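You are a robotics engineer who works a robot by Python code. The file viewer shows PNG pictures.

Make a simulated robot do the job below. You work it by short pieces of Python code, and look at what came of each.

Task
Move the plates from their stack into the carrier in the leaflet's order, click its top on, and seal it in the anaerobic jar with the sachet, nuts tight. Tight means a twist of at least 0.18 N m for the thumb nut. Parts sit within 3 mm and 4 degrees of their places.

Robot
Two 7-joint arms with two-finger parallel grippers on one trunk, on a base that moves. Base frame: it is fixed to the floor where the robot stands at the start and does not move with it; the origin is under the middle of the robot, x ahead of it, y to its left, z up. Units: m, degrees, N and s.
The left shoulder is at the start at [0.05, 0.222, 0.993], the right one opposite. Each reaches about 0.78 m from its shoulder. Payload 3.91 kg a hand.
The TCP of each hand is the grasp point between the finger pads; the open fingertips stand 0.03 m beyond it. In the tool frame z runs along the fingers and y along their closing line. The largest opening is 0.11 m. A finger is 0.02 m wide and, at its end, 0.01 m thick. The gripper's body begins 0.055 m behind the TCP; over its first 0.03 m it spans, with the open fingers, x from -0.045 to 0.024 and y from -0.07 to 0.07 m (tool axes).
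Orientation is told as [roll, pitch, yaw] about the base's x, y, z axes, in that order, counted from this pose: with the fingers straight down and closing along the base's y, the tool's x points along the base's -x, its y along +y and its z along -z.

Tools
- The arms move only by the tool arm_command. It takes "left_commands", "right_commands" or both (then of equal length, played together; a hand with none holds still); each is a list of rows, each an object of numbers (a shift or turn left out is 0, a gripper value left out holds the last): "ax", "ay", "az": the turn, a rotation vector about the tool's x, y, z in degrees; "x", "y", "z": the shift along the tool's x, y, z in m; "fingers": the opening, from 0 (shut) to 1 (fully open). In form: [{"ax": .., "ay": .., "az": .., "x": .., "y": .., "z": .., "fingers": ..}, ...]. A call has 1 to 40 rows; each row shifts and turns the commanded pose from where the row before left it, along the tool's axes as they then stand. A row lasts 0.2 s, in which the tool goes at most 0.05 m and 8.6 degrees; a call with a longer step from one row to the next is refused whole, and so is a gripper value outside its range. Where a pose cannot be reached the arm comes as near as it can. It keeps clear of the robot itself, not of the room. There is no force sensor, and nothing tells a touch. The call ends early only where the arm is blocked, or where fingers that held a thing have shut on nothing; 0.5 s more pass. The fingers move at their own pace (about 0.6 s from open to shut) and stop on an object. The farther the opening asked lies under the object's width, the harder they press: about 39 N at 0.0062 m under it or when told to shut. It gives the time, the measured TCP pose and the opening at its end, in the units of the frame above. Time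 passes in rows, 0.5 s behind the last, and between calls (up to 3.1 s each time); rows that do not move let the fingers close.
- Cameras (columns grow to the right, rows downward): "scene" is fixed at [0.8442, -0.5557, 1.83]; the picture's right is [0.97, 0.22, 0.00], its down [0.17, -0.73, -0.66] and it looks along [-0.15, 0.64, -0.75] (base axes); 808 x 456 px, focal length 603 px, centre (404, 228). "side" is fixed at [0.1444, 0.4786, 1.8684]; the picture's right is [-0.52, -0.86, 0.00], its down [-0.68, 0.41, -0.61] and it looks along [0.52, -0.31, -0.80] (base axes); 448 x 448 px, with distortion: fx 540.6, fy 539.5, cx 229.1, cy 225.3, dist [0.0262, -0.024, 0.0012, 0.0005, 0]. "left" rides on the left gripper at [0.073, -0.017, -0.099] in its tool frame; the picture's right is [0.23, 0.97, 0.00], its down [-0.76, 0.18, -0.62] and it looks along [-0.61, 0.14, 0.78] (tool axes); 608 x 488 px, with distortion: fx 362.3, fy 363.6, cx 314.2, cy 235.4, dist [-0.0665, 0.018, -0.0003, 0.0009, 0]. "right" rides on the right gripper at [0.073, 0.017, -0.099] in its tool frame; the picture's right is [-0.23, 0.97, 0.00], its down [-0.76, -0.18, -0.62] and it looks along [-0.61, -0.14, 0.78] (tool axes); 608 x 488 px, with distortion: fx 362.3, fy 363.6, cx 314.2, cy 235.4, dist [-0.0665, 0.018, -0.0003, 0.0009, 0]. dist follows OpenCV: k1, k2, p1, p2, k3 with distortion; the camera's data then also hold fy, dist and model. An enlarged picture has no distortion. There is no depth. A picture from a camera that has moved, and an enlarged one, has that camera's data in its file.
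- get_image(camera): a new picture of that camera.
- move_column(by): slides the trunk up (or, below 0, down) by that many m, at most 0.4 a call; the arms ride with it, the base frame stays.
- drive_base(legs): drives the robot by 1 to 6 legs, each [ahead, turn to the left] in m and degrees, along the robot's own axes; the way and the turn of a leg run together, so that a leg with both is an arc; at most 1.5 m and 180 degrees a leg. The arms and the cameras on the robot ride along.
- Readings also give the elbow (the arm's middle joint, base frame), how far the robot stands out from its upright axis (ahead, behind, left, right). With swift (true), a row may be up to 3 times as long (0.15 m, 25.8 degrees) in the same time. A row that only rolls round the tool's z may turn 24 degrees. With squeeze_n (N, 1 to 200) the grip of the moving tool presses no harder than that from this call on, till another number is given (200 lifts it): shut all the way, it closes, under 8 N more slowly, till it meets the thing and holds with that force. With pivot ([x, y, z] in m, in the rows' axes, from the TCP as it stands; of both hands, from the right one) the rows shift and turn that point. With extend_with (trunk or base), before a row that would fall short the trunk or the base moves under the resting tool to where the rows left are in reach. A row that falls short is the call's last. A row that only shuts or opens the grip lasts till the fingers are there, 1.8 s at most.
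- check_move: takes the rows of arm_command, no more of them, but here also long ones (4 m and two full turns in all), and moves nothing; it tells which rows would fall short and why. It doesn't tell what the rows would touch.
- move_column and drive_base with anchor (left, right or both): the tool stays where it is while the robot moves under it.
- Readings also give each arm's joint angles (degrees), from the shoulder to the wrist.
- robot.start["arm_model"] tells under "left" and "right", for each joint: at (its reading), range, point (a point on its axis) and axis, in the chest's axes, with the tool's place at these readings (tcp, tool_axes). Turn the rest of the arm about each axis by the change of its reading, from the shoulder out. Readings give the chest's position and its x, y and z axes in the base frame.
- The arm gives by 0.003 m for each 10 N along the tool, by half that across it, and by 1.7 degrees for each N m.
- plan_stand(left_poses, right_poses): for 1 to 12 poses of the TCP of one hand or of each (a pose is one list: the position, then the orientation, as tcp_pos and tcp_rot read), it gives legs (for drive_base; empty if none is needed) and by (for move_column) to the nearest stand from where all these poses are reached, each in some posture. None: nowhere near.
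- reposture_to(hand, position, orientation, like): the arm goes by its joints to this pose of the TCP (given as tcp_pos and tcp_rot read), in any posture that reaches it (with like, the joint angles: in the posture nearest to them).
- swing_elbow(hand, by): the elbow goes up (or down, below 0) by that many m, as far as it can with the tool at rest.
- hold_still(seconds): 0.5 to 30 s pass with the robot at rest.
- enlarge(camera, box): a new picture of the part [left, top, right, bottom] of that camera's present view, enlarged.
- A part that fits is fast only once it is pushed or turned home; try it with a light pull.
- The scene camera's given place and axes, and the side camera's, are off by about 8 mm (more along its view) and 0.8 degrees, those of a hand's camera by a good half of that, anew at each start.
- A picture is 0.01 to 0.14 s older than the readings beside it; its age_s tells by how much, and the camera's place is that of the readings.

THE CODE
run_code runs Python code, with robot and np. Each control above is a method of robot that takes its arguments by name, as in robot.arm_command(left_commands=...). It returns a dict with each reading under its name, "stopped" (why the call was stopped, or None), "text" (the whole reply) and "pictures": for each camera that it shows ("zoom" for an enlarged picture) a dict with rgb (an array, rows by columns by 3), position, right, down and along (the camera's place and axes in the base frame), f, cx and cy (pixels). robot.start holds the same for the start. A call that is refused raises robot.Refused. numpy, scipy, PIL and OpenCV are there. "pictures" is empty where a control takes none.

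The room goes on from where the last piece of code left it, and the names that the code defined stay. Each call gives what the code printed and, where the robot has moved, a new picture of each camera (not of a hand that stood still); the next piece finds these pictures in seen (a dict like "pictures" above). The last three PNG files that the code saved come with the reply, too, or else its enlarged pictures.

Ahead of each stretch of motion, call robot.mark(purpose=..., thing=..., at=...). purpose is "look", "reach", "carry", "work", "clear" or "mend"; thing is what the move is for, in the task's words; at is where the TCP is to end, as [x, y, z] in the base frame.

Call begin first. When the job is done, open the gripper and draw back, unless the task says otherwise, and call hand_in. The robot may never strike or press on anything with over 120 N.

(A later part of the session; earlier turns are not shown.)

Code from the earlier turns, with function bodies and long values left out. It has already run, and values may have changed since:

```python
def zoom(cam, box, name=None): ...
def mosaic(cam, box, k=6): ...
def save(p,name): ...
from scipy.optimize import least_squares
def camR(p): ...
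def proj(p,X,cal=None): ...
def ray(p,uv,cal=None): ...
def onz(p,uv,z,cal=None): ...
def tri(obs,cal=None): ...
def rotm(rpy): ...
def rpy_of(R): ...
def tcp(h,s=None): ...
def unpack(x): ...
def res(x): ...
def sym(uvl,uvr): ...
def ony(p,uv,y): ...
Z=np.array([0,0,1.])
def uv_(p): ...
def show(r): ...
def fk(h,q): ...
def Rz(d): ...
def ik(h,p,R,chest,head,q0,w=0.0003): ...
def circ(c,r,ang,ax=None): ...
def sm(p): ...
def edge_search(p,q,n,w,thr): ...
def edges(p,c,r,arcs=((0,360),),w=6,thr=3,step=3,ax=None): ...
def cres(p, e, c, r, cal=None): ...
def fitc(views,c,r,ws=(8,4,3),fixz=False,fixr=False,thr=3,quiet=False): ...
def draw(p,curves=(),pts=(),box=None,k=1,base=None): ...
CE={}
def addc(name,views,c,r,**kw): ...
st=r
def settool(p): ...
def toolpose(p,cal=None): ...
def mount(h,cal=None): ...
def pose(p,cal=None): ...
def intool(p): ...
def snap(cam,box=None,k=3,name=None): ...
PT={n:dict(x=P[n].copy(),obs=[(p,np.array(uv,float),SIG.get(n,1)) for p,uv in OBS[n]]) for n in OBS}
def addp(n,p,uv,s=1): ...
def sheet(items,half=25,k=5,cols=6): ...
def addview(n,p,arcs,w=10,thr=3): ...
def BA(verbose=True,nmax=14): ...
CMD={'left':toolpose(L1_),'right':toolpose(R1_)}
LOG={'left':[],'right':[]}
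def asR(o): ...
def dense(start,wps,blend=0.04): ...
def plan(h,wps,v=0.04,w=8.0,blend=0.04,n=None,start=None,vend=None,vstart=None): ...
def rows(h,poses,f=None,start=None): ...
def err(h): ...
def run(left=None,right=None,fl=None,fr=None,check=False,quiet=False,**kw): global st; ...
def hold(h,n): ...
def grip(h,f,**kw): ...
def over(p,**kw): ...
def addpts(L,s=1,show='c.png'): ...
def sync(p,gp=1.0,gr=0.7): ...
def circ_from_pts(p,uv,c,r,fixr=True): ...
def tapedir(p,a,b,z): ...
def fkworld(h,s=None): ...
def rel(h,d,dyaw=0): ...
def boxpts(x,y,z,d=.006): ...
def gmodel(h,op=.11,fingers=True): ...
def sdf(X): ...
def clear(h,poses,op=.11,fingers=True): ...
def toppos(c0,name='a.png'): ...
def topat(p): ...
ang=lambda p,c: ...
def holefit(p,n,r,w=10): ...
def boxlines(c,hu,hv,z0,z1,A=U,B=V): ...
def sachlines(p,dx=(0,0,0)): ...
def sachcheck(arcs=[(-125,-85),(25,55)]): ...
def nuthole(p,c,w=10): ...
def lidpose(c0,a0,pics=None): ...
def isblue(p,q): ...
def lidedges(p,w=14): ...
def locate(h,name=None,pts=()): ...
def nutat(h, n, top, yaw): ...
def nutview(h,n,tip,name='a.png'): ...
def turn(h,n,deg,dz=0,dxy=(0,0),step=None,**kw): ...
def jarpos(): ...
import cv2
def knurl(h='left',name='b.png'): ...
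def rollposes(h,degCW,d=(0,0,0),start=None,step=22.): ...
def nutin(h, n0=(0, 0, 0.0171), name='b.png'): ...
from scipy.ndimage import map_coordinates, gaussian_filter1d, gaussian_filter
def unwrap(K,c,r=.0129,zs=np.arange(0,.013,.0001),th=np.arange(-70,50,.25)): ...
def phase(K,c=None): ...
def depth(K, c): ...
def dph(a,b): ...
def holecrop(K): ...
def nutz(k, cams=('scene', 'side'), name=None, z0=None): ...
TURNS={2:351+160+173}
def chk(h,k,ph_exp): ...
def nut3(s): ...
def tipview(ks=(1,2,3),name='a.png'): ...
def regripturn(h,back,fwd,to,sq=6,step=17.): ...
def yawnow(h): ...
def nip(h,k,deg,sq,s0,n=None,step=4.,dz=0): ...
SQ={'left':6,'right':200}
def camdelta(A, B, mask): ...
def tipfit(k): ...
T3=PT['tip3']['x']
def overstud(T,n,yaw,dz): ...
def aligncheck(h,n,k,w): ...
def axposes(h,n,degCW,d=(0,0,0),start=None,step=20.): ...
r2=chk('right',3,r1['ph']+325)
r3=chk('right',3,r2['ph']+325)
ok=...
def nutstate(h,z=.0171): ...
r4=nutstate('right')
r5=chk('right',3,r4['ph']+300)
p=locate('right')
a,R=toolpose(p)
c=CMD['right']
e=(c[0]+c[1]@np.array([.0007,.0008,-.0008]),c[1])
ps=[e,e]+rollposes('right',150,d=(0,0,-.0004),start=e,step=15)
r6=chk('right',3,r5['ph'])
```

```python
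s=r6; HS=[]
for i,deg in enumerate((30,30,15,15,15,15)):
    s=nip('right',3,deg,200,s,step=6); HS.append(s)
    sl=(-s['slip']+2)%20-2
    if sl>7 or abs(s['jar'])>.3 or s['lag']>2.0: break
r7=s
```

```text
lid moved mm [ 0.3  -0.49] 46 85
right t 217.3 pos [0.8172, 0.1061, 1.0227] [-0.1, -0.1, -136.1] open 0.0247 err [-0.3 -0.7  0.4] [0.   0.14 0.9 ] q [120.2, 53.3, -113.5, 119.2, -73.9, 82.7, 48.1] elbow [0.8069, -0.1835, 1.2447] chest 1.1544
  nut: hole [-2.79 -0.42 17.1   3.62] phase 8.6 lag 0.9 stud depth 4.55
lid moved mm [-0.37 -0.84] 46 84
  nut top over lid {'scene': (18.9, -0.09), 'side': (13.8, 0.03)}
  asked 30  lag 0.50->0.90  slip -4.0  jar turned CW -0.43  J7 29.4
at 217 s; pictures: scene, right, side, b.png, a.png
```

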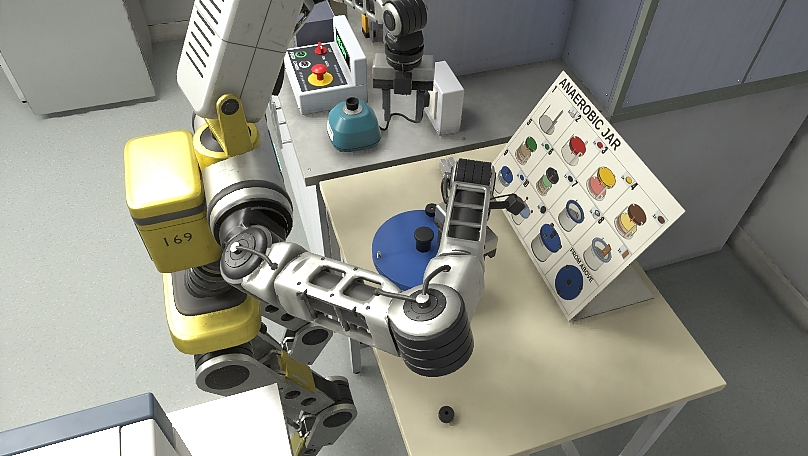

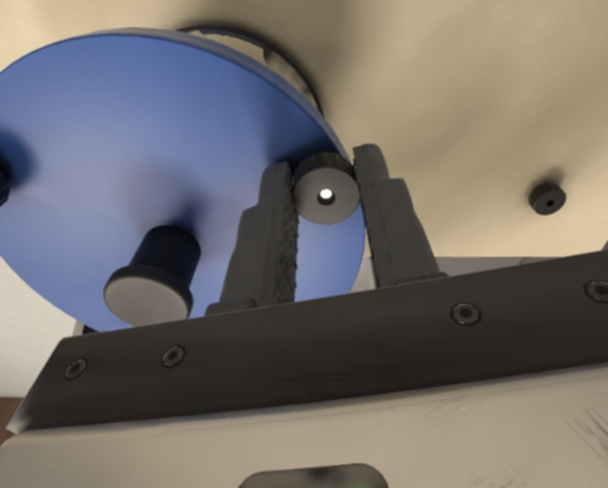

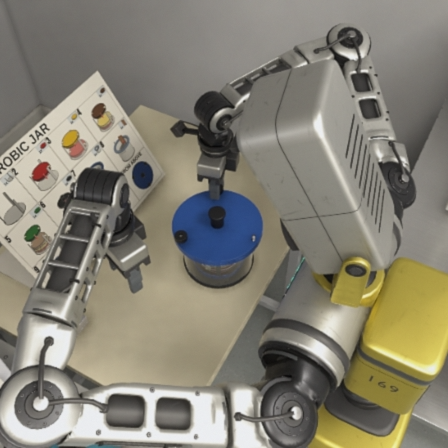

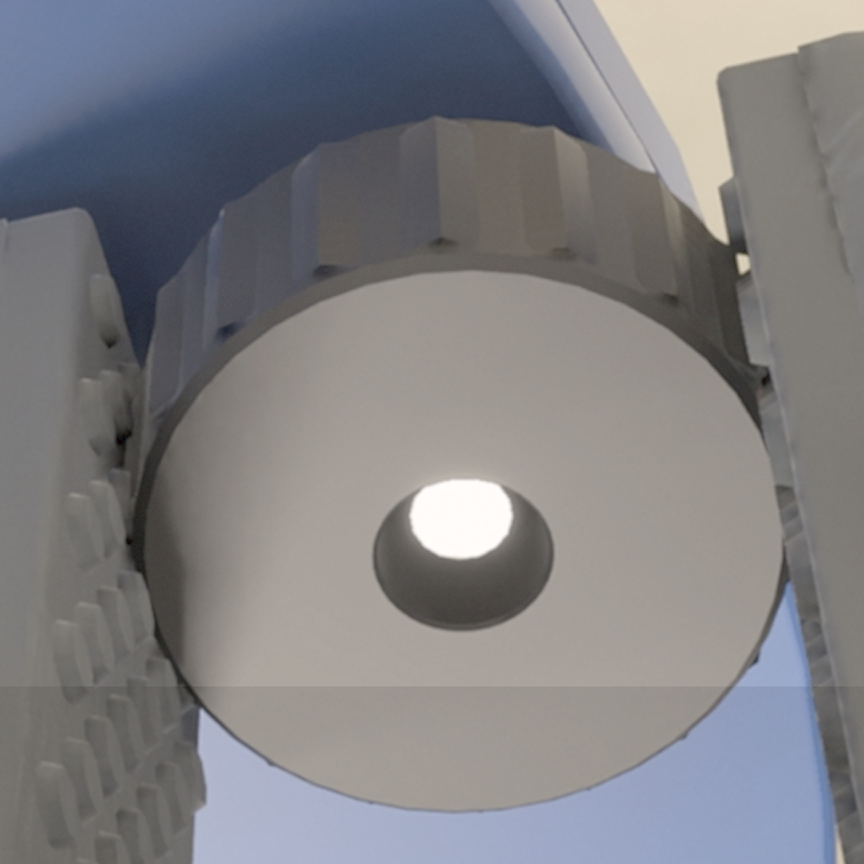

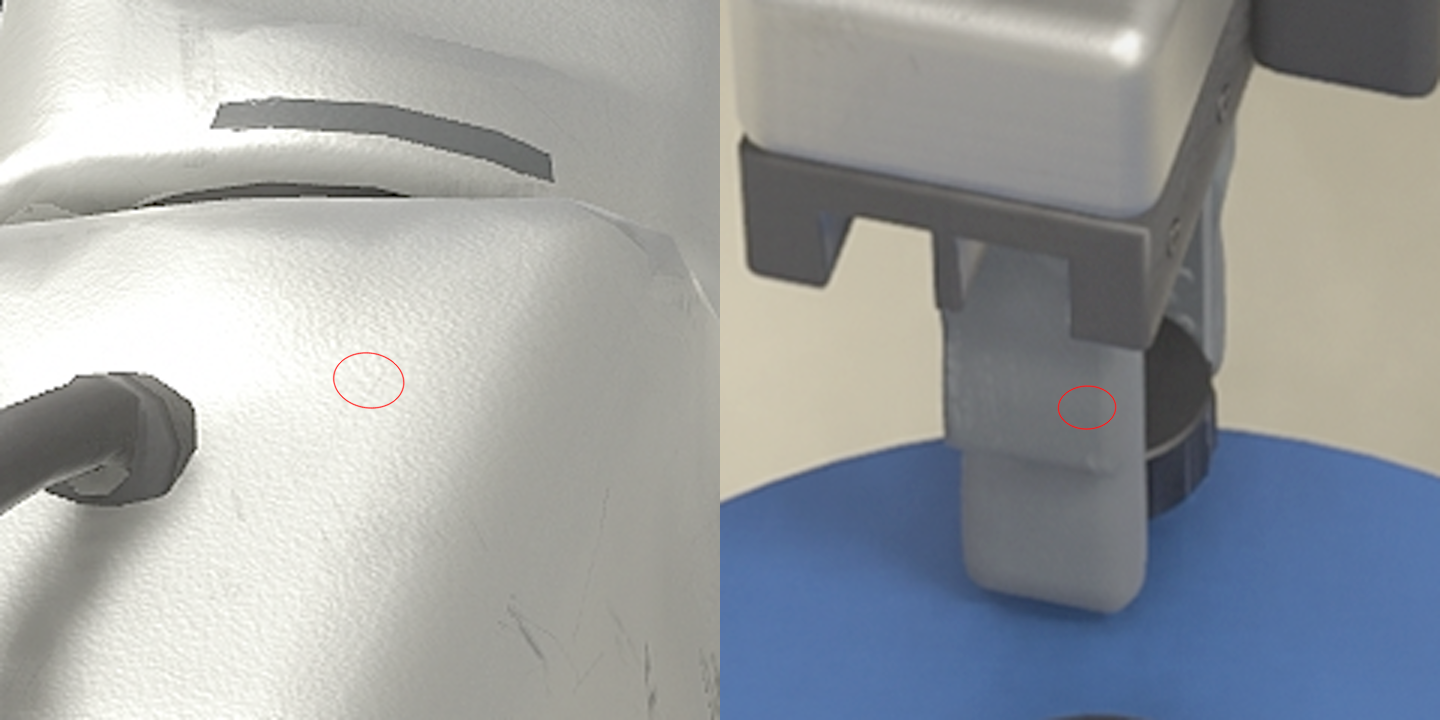

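```python
for i,deg in enumerate((14,14,14,14,14)):
    s=nip('right',3,deg,200,s,step=5); HS.append(s)
    sl=(-s['slip']+2)%20-2
    if sl>9 or abs(s['jar'])>1.5 or s['lag']>2.0: break
r8=s
```

```text
lid moved mm [-0.37 -0.84] 46 84
right t 218.3 pos [0.8183, 0.1043, 1.0238] [-0.2, 0.0, -150.7] open 0.0247 err [ 0.8 -2.5  1.5] [0.17 0.1  0.3 ] q [122.5, 52.9, -116.1, 119.1, -72.9, 81.4, 61.9] elbow [0.8035, -0.1841, 1.2477] chest 1.1526
  nut: hole [ 1.84 -0.23 17.1   3.56] phase 6.2 lag 0.3 stud depth 8.7
lid moved mm [-1.18 -1.36] 46 82
  nut top over lid {'scene': (12.0, 0.09), 'side': (18.55, 0.12)}
  asked 14  lag 0.90->0.30  slip -2.4  jar turned CW -0.57  J7 13.8
lid moved mm [-1.18 -1.36] 46 82
right t 219.2 pos [0.8168, 0.104, 1.0218] [0.0, 0.1, -163.8] open 0.0238 err [-0.7 -2.8 -0.5] [ 0.03 -0.1   1.2 ] q [123.1, 52.9, -116.6, 119.5, -72.9, 81.3, 75.4] elbow [0.8043, -0.1817, 1.254] chest 1.1526
  nut: hole [-3.05 -0.01 17.1   3.45] phase 11.2 lag 1.2 stud depth 3.3
lid moved mm [-2.83 -1.51] 41 45
  nut top over lid {'scene': (17.0, 0.11), 'side': (16.0, 0.98)}
  asked 14  lag 0.30->1.20  slip 5.0  jar turned CW -0.61  J7 13.5
at 219 s; pictures: scene, right, side, b.png, a.png
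```

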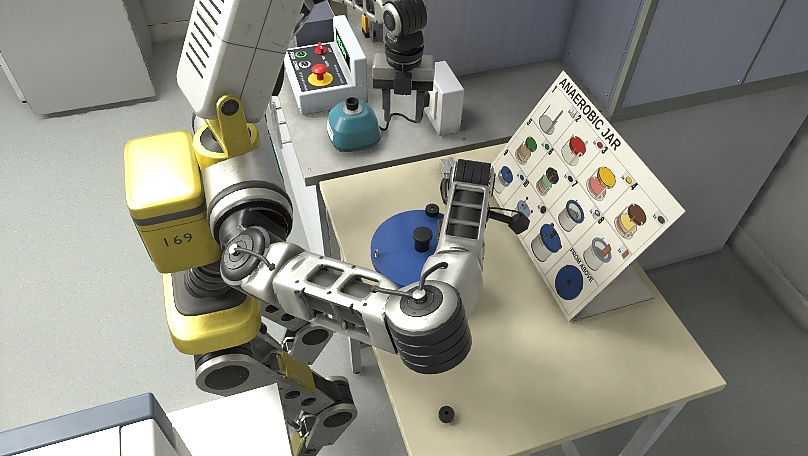

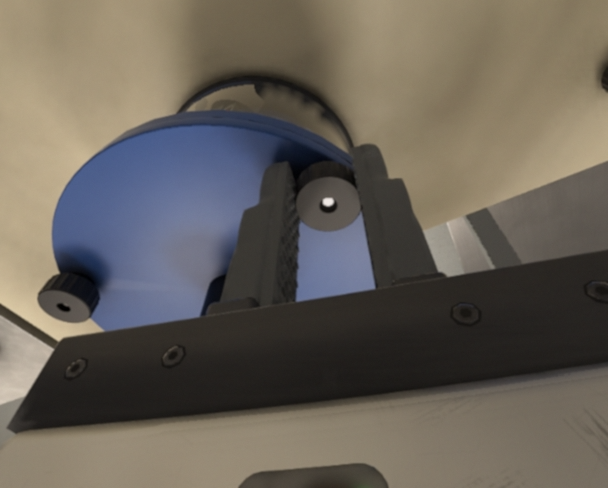

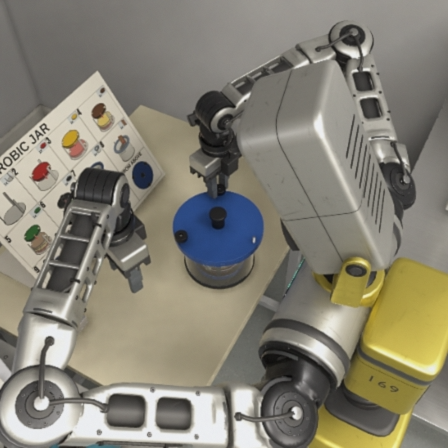

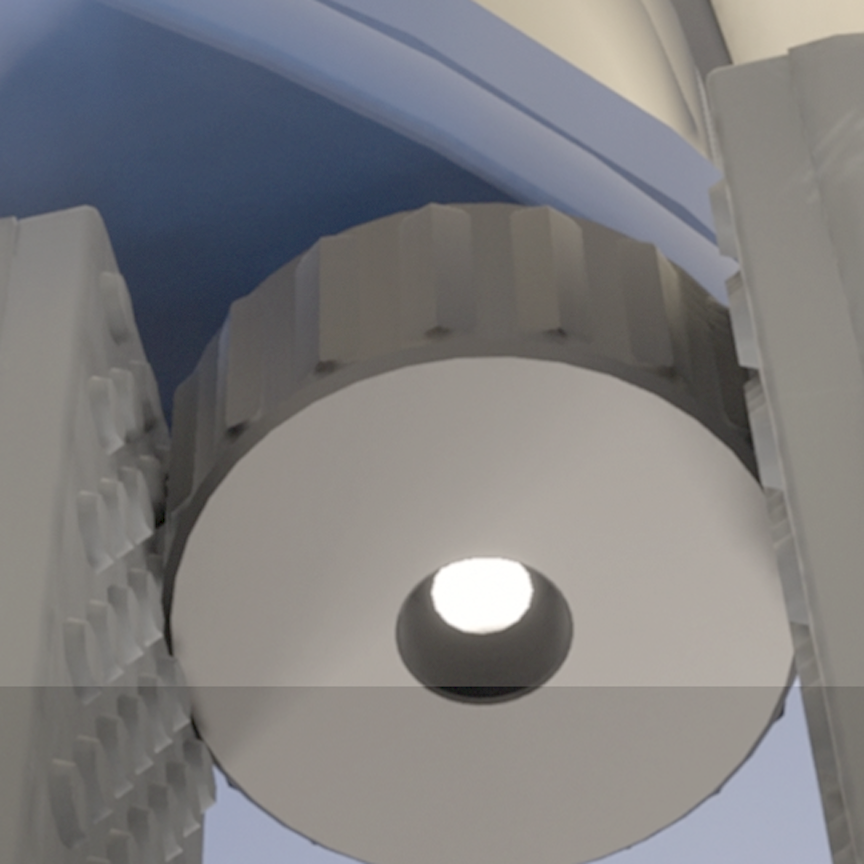

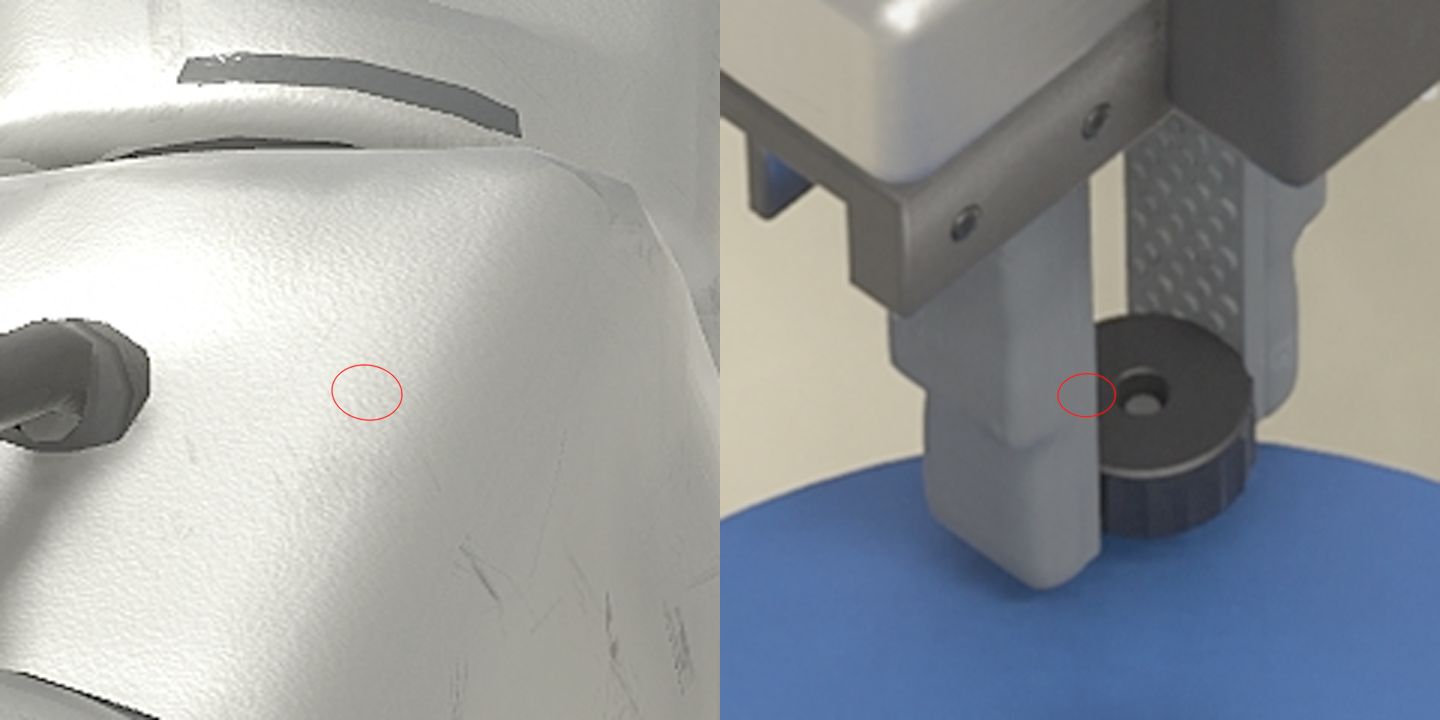

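```python
def holefit(K,z=.0171):
    Kt=intool(K); g=gaussian_filter(K['rgb'].astype(float).mean(2),1.0); L=np.log(g+5); gy,gx=np.gradient(L)
    th=np.radians(np.arange(0,360,6.)); best=(-1,None)
    th2=np.radians(np.r_[np.arange(-45,46,4.),np.arange(140,221,4.)])
    for x in np.arange(-.009,.006,.0001):
        for y in np.arange(-.0016,.0016,.0002):
            sc=0
            for r,t in ((.00345,th),(.01245,th2)):
                q=proj(Kt,np.stack([x+r*np.cos(t),y+r*np.sin(t),np.full(len(t),z)],1))
                sc+=np.sqrt(np.minimum(np.hypot(map_coordinates(gx,[q[:,1],q[:,0]],order=1),map_coordinates(gy,[q[:,1],q[:,0]],order=1)),.06)).mean()*(1 if r<.01 else .5)
            if sc>best[0]: best=(sc,(x,y))
    return fitc([(Kt,[(0,360)])],[best[1][0],best[1][1],z],.00345,ws=(4,3,3),fixz=True,thr=1,quiet=True)[0]
for s_ in [r6]+HS:
    c=holefit(s_['K']); s_['c']=c; s_['ph']=phase(s_['K'],c)[0]; print(np.round(c*1000,2),s_['ph'],depth(s_['K'],c),round(s_['lag'],2))
for l in LOG['right'][-4:]: print(l[0],np.round(l[2][0],4))
save(np.hstack([(255*(s_['K']['rgb'][::1,40:510]/255.)**.55).astype(np.uint8) for s_ in [r6]+HS]),'b.png')
tipview()
```

```text
[-2.   -0.4  17.1   3.61] 12.6 4.6 0.5
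[-2.79 -0.42 17.1   3.62] 8.6 4.55 0.9
[-5.12 -0.39 17.1   3.61] 15.3 4.5 0.3
[-6.58 -0.35 17.1   3.61] 4.2 4.5 1.2
215.8 [0.8178 0.1058 1.0221]
217.3 [0.8172 0.1061 1.0227]
218.3 [0.8183 0.1043 1.0238]
219.2 [0.8168 0.104  1.0218]
at 219 s; pictures: b.png, a.png
```

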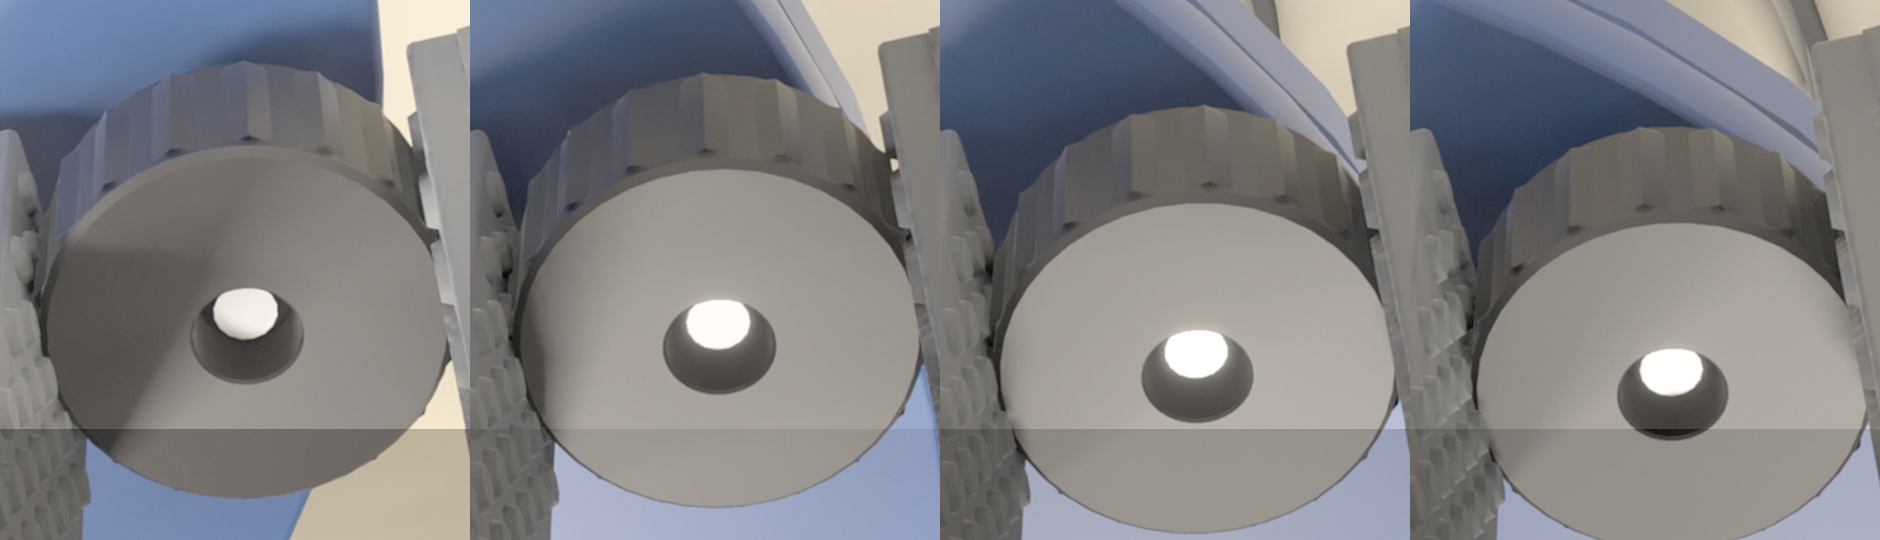

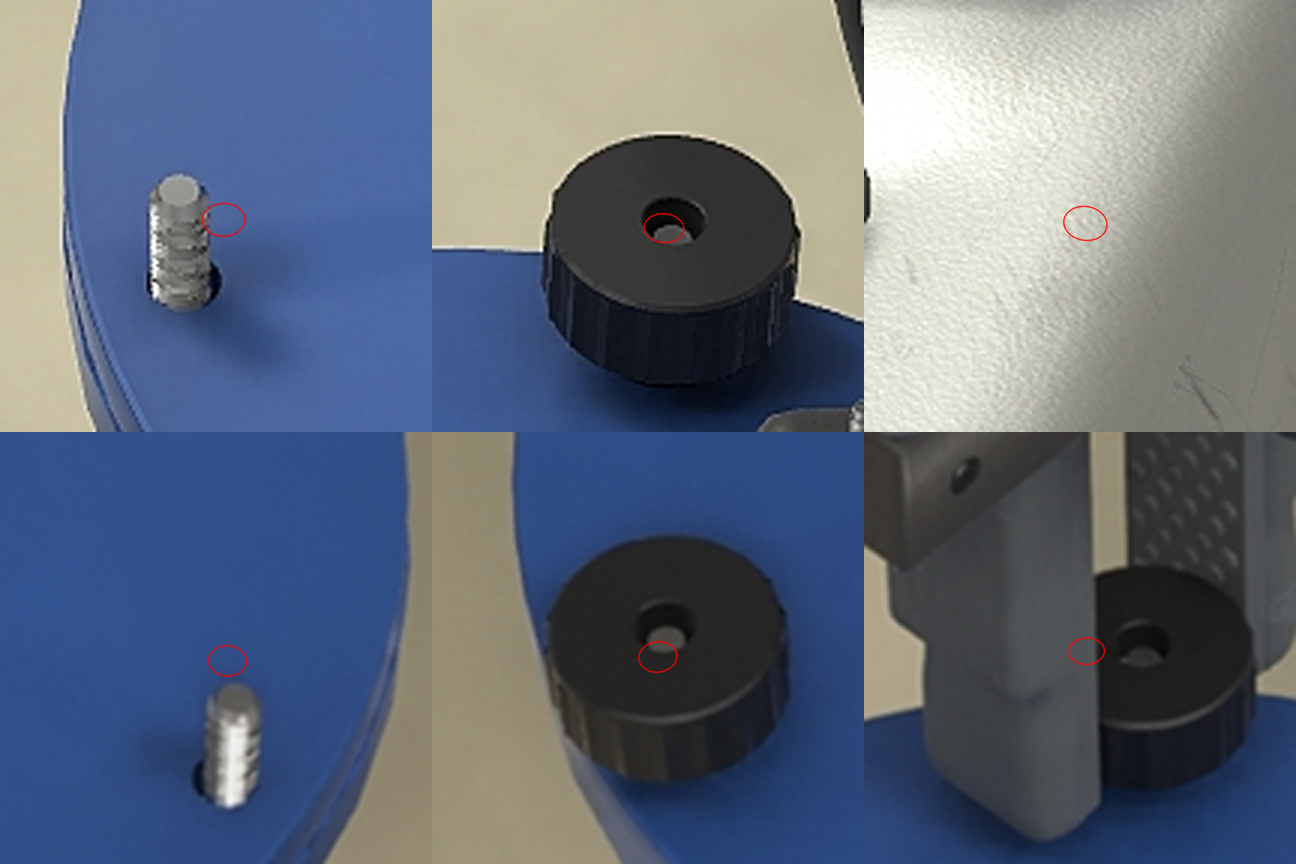

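```python
def nutstate(h,z=.0171):
    K=knurl(h); c=holefit(K,z); s=dict(K=K,c=c,ph=phase(K,c)[0],lag=err(h)[1][2],dz=err(h)[0][2],d=depth(K,c))
    print('  nut: hole',np.round(c*1000,2),'phase',s['ph'],'lag',round(s['lag'],2),'stud depth',s['d']); return s
A0=snap('right'); rb=nutstate('right')
grip('right',.40)
A1=snap('right'); r9=nutstate('right')
print('spring-back by knurl',dph(r9['ph'],rb['ph']))
save(cv2.resize(np.hstack([A0['rgb'],A1['rgb']]),None,fx=.4,fy=.4,interpolation=cv2.INTER_AREA),'a.png')
```

```text
nut: hole [-6.58 -0.35 17.1   3.61] phase 4.3 lag 1.2 stud depth 4.5
right t 220.6 pos [0.8162, 0.1054, 1.0229] [0.1, 0.2, -165.0] open 0.0436 err [-1.3 -1.4  0.6] [-0.04 -0.22 -0.  ] q [123.0, 52.6, -116.6, 119.4, -72.9, 81.1, 76.5] elbow [0.8037, -0.1815, 1.2513] chest 1.1526
  nut: hole [-6.66  1.49 17.1   3.37] phase 8.5 lag -0.0 stud depth 4.2
spring-back by knurl 4.199999999999999
at 221 s; pictures: scene, right, side, b.png, a.png
```

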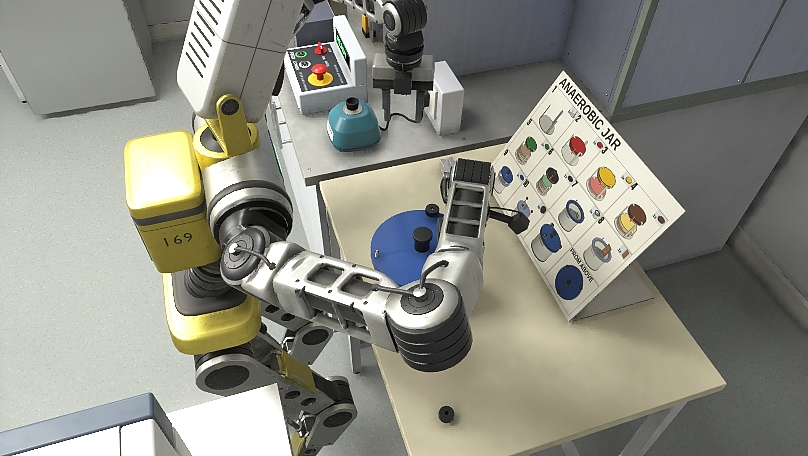

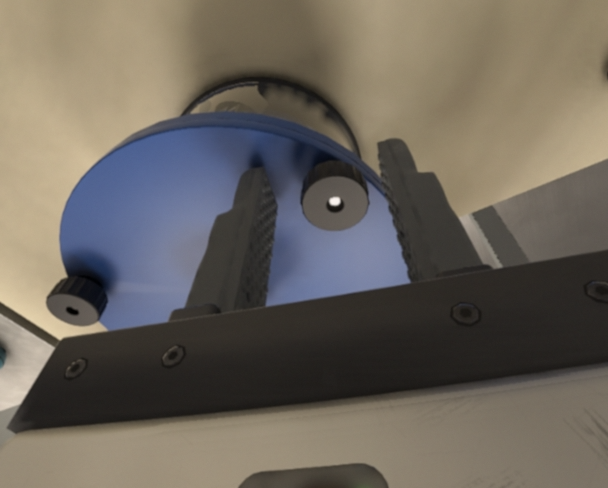

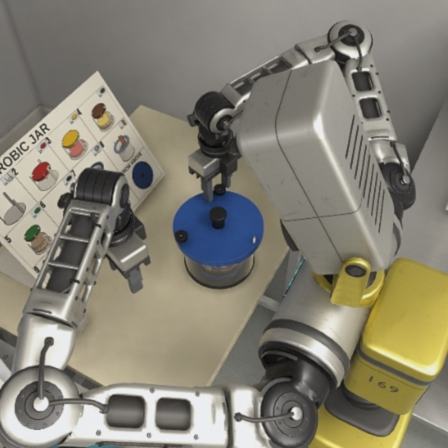

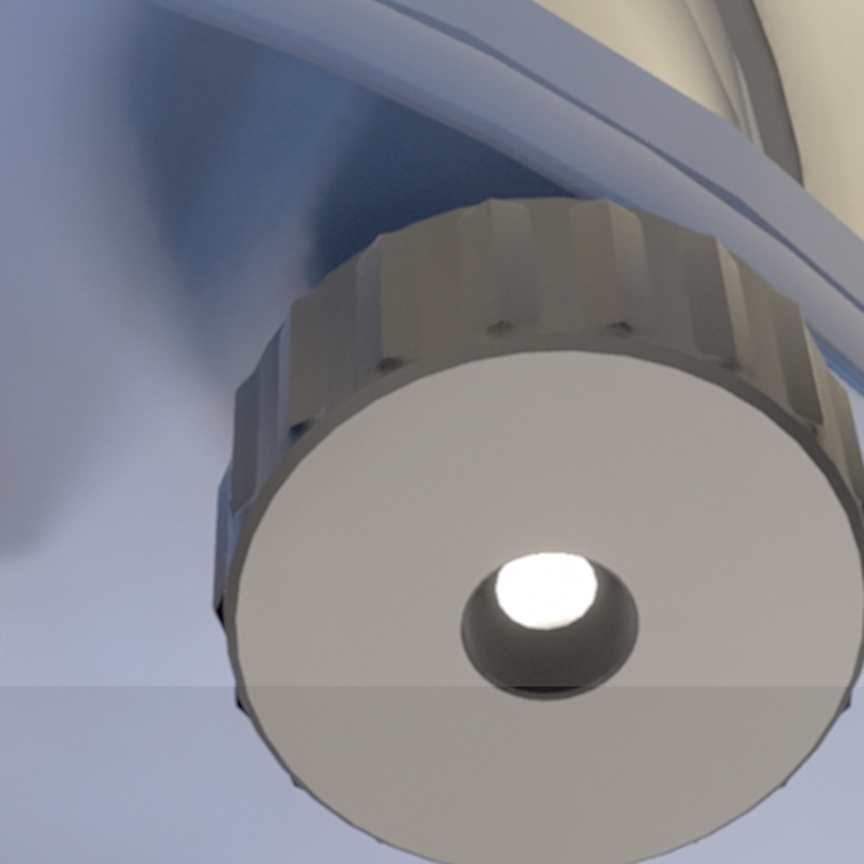

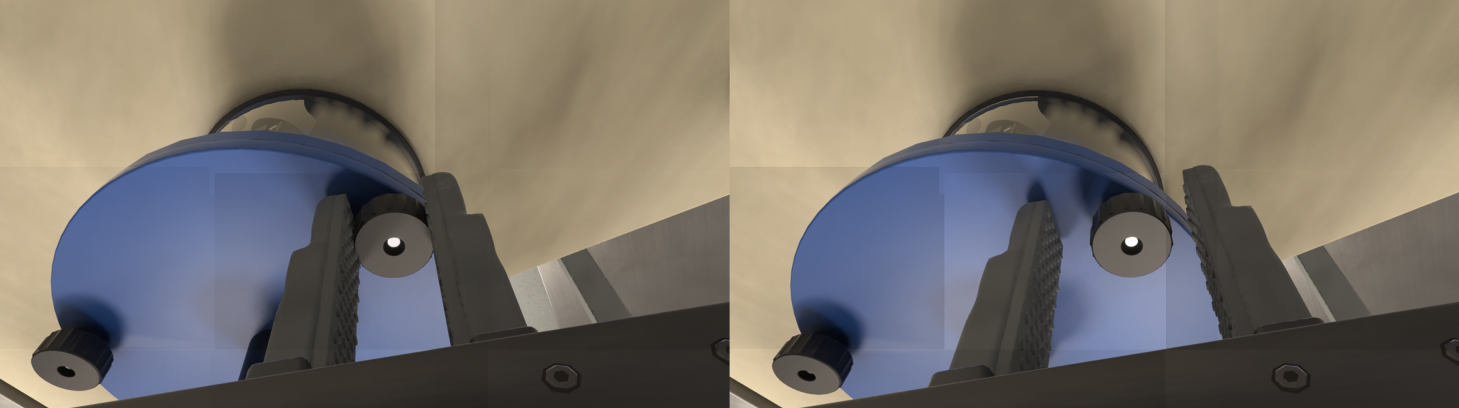

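```python
CMD['right']=(np.array(st['right_tcp_pos'])*.7+.3*CMD['right'][0],CMD['right'][1])
c=CMD['right']; XB=PT['nutB']['x']
ps=plan('right',[(c[0]+Z*.05,-160,.025),(np.array([XB[0]-.003,XB[1]+.02,1.06]),-80,.08),(XB+Z*.045,-30)])
clear('right',ps[2:],.044); r=run(right=ps,check=True)
if 'every row' in r['text']:
    robot.mark(purpose='reach',thing='thumb nut',at=(XB+Z*.0165).tolist())
    run(right=ps)
    Rp=snap('right'); a,R=toolpose(Rp)
    print('nut B in tool',np.round(R.T@(XB-a)*1000,2),'tool-cmd',np.round((a-CMD['right'][0])*1000,2))
    q=nuthole(Rp,XB); print(q,proj(Rp,XB), np.round((onz(Rp,q,XB[2])-a)*1000,2))
    tipview()
```

```text
{'leaflet': 234, 'flange': 58, 'stud': 39, 'table': 33}
22 rows: every row is in reach
right t 225.5 pos [0.8377, -0.1061, 0.9219] [-0.1, 0.2, -30.1] open 0.0436 err [-0.8 -0.   0.1] [ 0.01  0.22 -0.1 ] q [117.1, 100.1, -123.3, 126.3, -97.3, 87.6, -91.3] elbow [0.6723, -0.3432, 1.1271] chest 1.1521
nut B in tool [ 0.23 -0.79 43.52] tool-cmd [ 0.75  0.55 -1.49]
hole r 0.00336 120
[966.5997 476.1262] [965.9533 478.1359] [ -0.92  -0.26 -43.51]
at 225 s; pictures: scene, right, side, a.png
```

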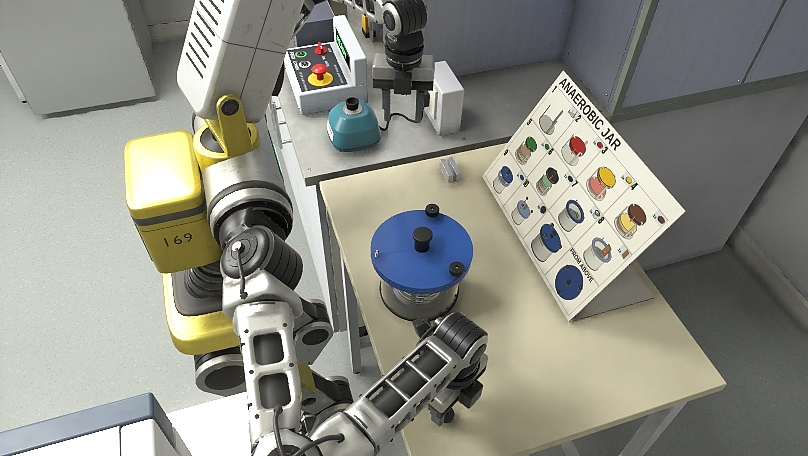

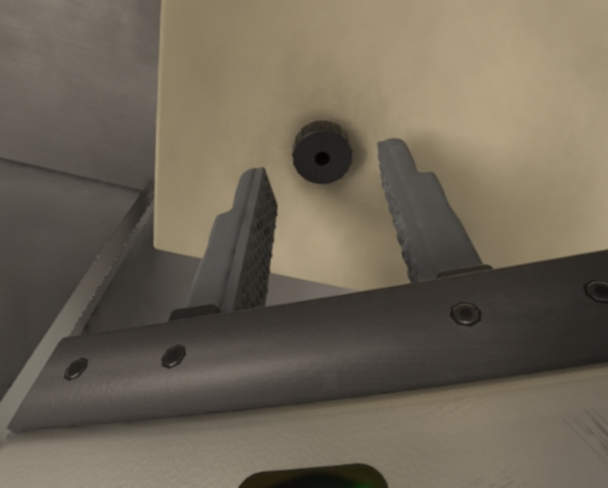

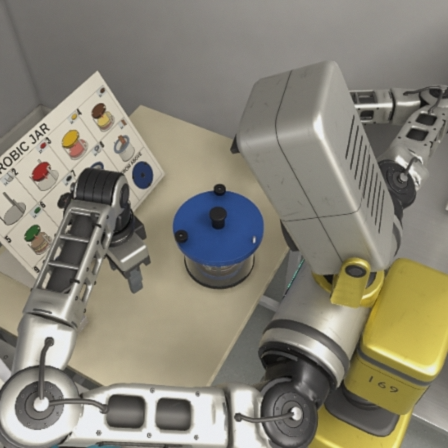

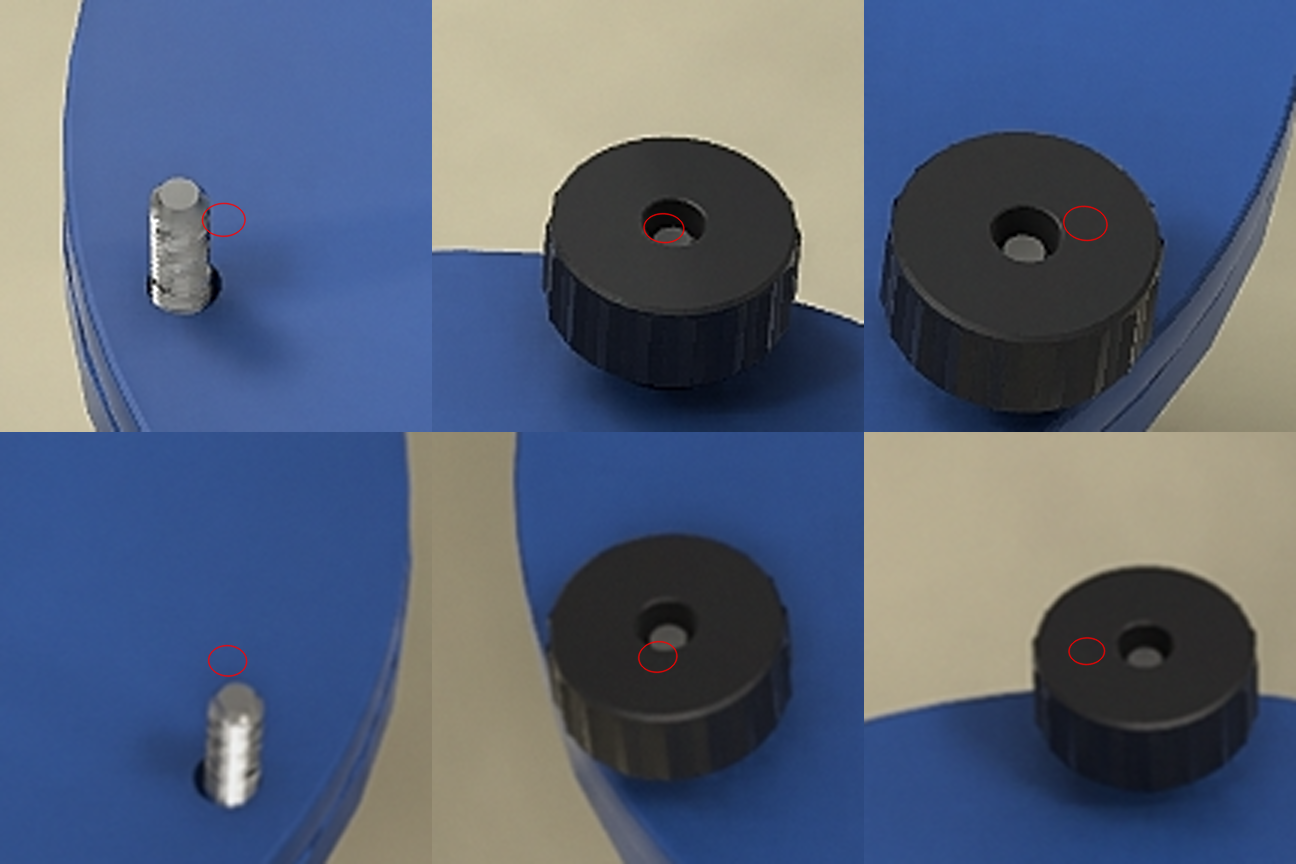

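```python
refs={cam:dict(robot.start['pictures'][cam],cam=cam) for cam in('scene','side')}
def newpos(k,ds,dd,fixz=None):
    T=PT['tip%d'%k]['x']; tg={'scene':proj(refs['scene'],T)+np.array(ds)/18,'side':proj(refs['side'],T)+np.array(dd)/18}
    f=lambda x:np.concatenate([proj(refs[c_],x if fixz is None else np.array([x[0],x[1],fixz]))-tg[c_] for c_ in refs])
    s=least_squares(f,T if fixz is None else T[:2],x_scale=.001); print(k,np.round(s.x,5),np.round(s.fun*18,1)); return s.x
n1=newpos(1,(-45.5,-25.5),(9,34.5)); n1f=newpos(1,(-45.5,-25.5),(9,34.5),PT['tip1']['x'][2])
h2=newpos(2,(673.5-664,222-228),(665-658,622-657)); h3=newpos(3,(1026-1085,234-223),(1144-1087,643.5-651))
old={k:PT['tip%d'%k]['x'].copy() for k in (1,2,3)}
for k,x in ((1,n1f),(2,h2),(3,h3)): PT['tip%d'%k]['x']=np.array([x[0],x[1],old[k][2]])
dc=np.mean([PT['tip%d'%k]['x']-old[k] for k in old],0); print(dc)
for a_,b_ in ((1,2),(2,3),(3,1)):
    u,v=old[b_]-old[a_],PT['tip%d'%b_]['x']-PT['tip%d'%a_]['x']; print(np.linalg.norm(u),np.linalg.norm(v),np.degrees(np.arctan2(u[0]*v[1]-u[1]*v[0],u@v)))
CE['lidJ']['x']=CE['lidJ']['x']+np.array([dc[0],dc[1],0,0]); j=jarpos(); CE['lidJ']['x'][:2]=j
nutz(2); nutz(3); tipview()
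```

```text
1 [0.667  0.107  1.0044] [ 1.2 -0.6  1.3  0.7]
1 [0.6671 0.1071] [1.9 2.  0.3 3.4]
2 [0.7448 0.23   1.0073] [ 1.2 -0.7  1.2  0.8]
3 [0.8123 0.1013 1.007 ] [ 1.3 -0.7  1.5  1. ]
[-0.0029 -0.0017  0.    ]
0.14561885584939455 0.14543991413033627 -2.9121668850103553
0.14588865004658597 0.14540118275801966 -2.8186773295632643
0.145536510550125 0.1454091649233536 -2.760174846072887
lid moved mm [0.09 0.03] 85 86
  nut top over lid {'scene': (18.6, 6.24), 'side': (18.5, 1.11)}
  nut top over lid {'scene': (18.6, 1.95), 'side': (18.5, 4.11)}
at 225 s; pictures: a.png
```

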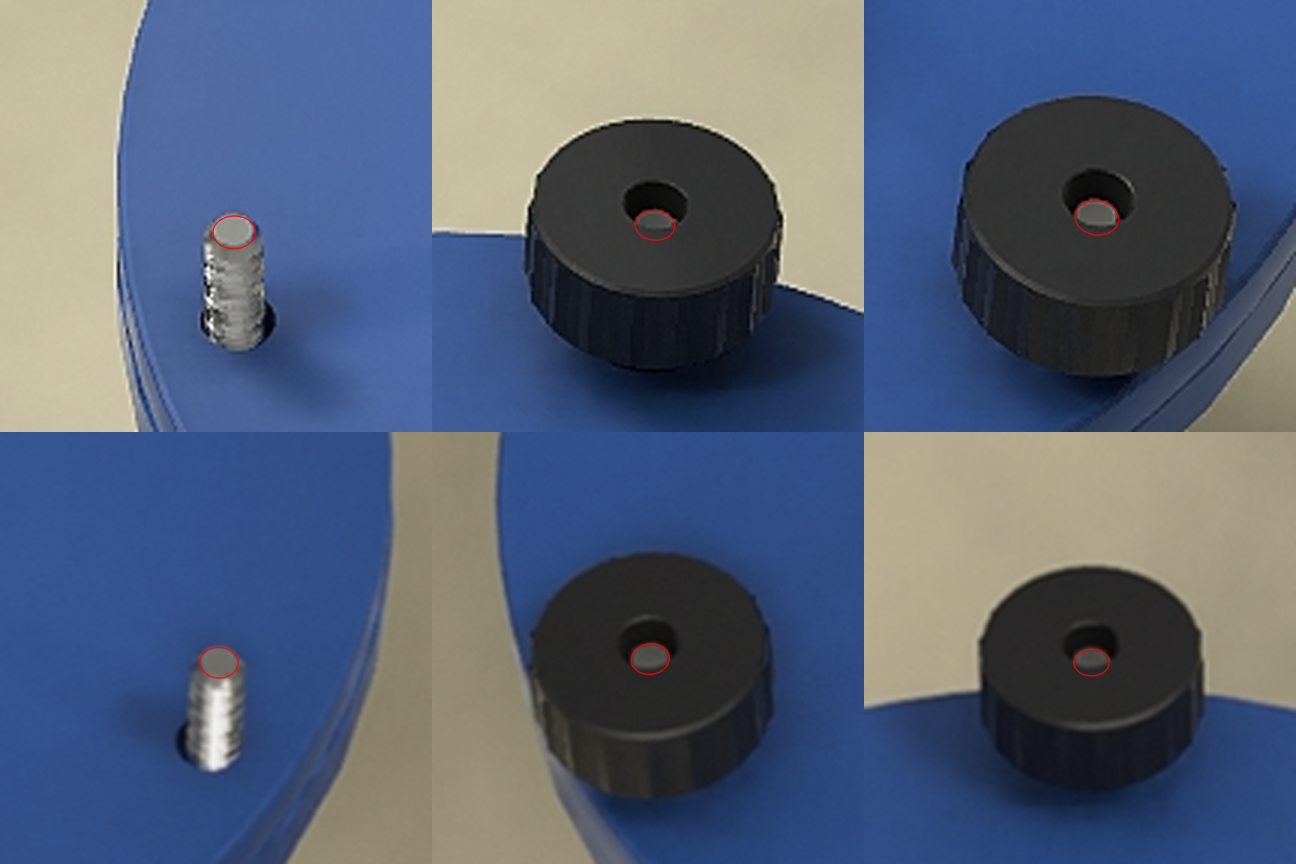

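```python
Xb=onz(Rp,q,XB[2]); d=Xb+Z*.0165-a; d[2]-=.0007; d+=CMD['right'][1]@np.array([-.001,0,0])
goal=CMD['right'][0]+d; print(goal,d)
ps=plan('right',[(goal,-30)],v=.02); ps=ps+[ps[-1]]
run(right=ps,fr={len(ps)-1:0},squeeze_n=200)
KR=knurl('right'); y=holefit(KR,.0165); print(np.round(y*1000,2)); nR=y[:3].copy()
T1=PT['tip1']['x']; c=CMD['right']
for yaw in (90,100,110):
    hov=overstud(T1,nR,yaw,.024)
    ps=plan('right',[(np.array([c[0][0]-.015,c[0][1]+.02,1.065]),10,.09),(np.array([hov[0],hov[1],1.078]),yaw,.025),(hov,yaw)])
    clear('right',ps,.025); run(right=ps+axposes('right',nR,325,start=ps[-1],d=(0,0,-.018),step=23),check=True)
```

```text
[ 0.8385 -0.1068  0.8941] [-0.0001 -0.0008 -0.0277]
right t 227.3 pos [0.8388, -0.1062, 0.8932] [0.2, -0.1, -29.5] open 0.0245 err [ 0.3  0.6 -0.9] [ 0.12 -0.19  0.5 ] q [109.4, 98.8, -122.5, 125.6, -100.3, 80.8, -91.1] elbow [0.6752, -0.34, 1.132] chest 1.1524
[ 0.07 -0.18 16.5   3.36]
{'leaflet': 252, 'flange': 34, 'stud': 13, 'table': 16}
36 rows: every row is in reach
{'leaflet': 252, 'flange': 34, 'stud': 13, 'table': 16}
37 rows: every row is in reach
{'leaflet': 252, 'flange': 34, 'stud': 14, 'table': 16}
38 rows: every row is in reach
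at 227 s; pictures: scene, right, side, b.png
```

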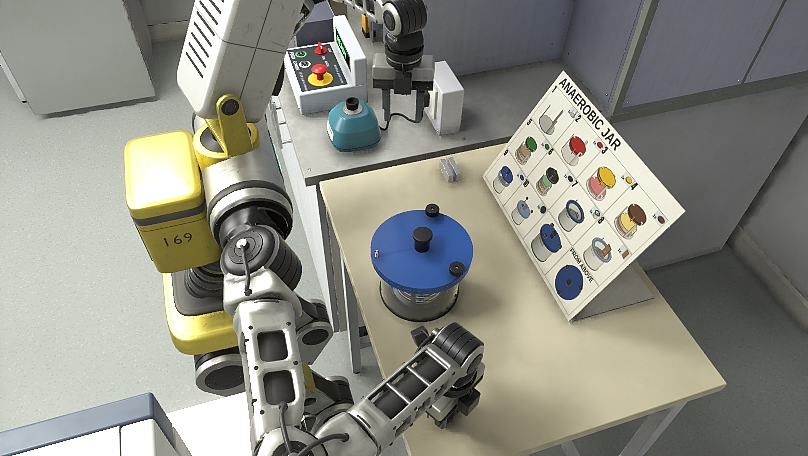

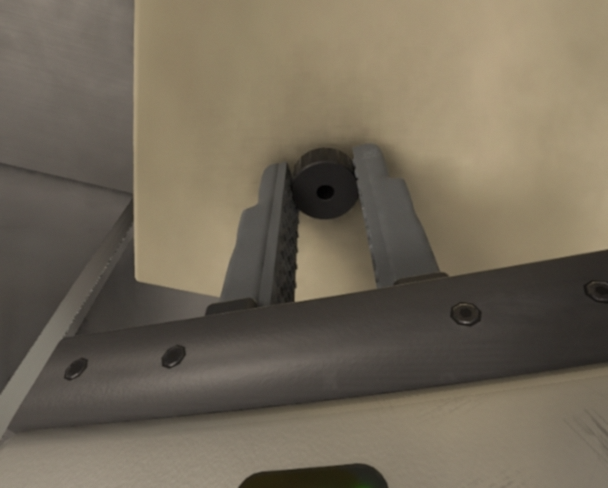

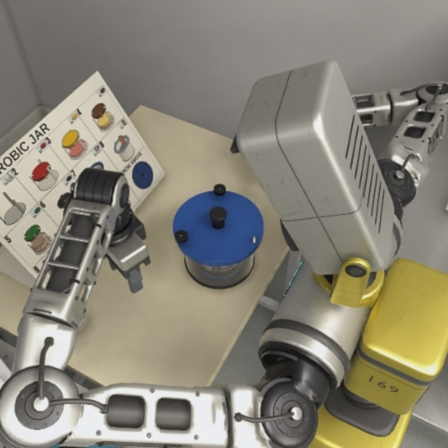

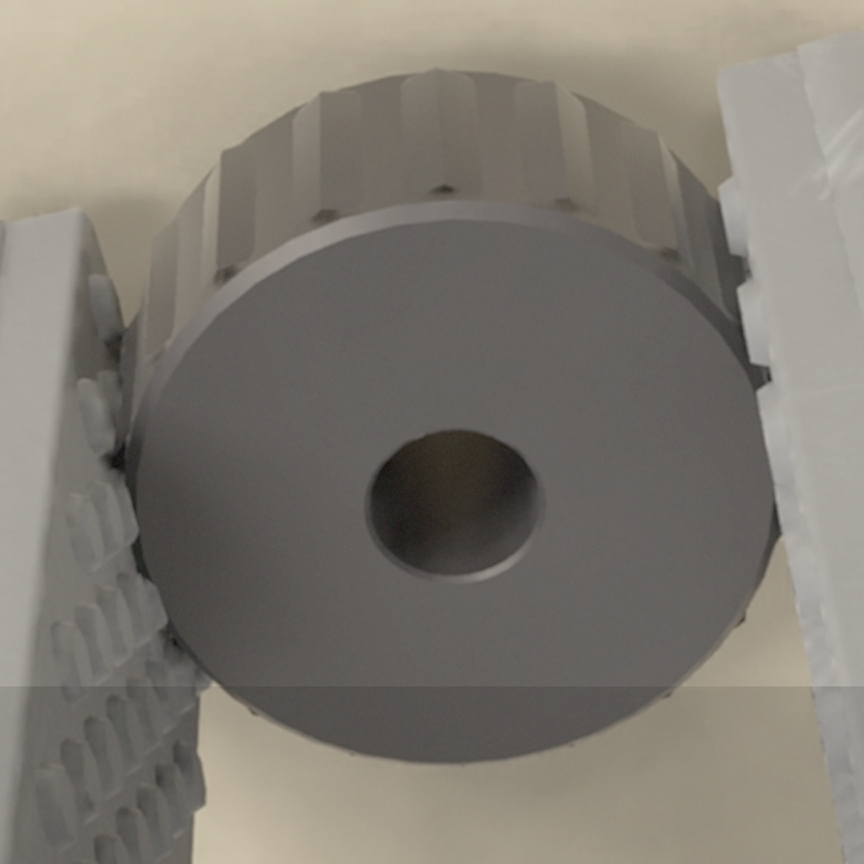

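```python
yaw=100; hov=overstud(T1,nR,yaw,.0245)
ps=plan('right',[(np.array([c[0][0]-.015,c[0][1]+.02,1.065]),10,.09),(np.array([hov[0],hov[1],1.078]),yaw,.025),(hov,yaw)])
robot.mark(purpose='carry',thing='thumb nut',at=overstud(T1,nR,yaw,.0073).tolist())
run(right=ps)
KR=knurl('right'); y=holefit(KR,.0165); print(np.round(y*1000,2)); nR=y[:3].copy()
p,w=nutview('right',nR,'tip1'); aligncheck('right',nR,1,w)
```

```text
right t 231.9 pos [0.6673, 0.1068, 1.0461] [0.2, -0.2, 100.0] open 0.0245 err [ 0.4 -0.3  1.2] [0.16 0.23 0.  ] q [118.3, 45.1, -95.6, 141.1, -66.0, 83.7, -155.5] elbow [0.8154, -0.1416, 1.2579] chest 1.1525
[-0.16 -0.16 16.5   3.52]
rim pts 45 corr [-0.49  0.05  0.63] [0.01 0.01 0.  ] med 0.14
nut top - tip (mm) [ 0.4  -0.17 24.41] nut top over lid 39.74 tool-cmd [ 0.52 -0.45 -0.09] [0.18 0.2  0.03]
at 232 s; pictures: scene, right, side, b.png, a.png
```

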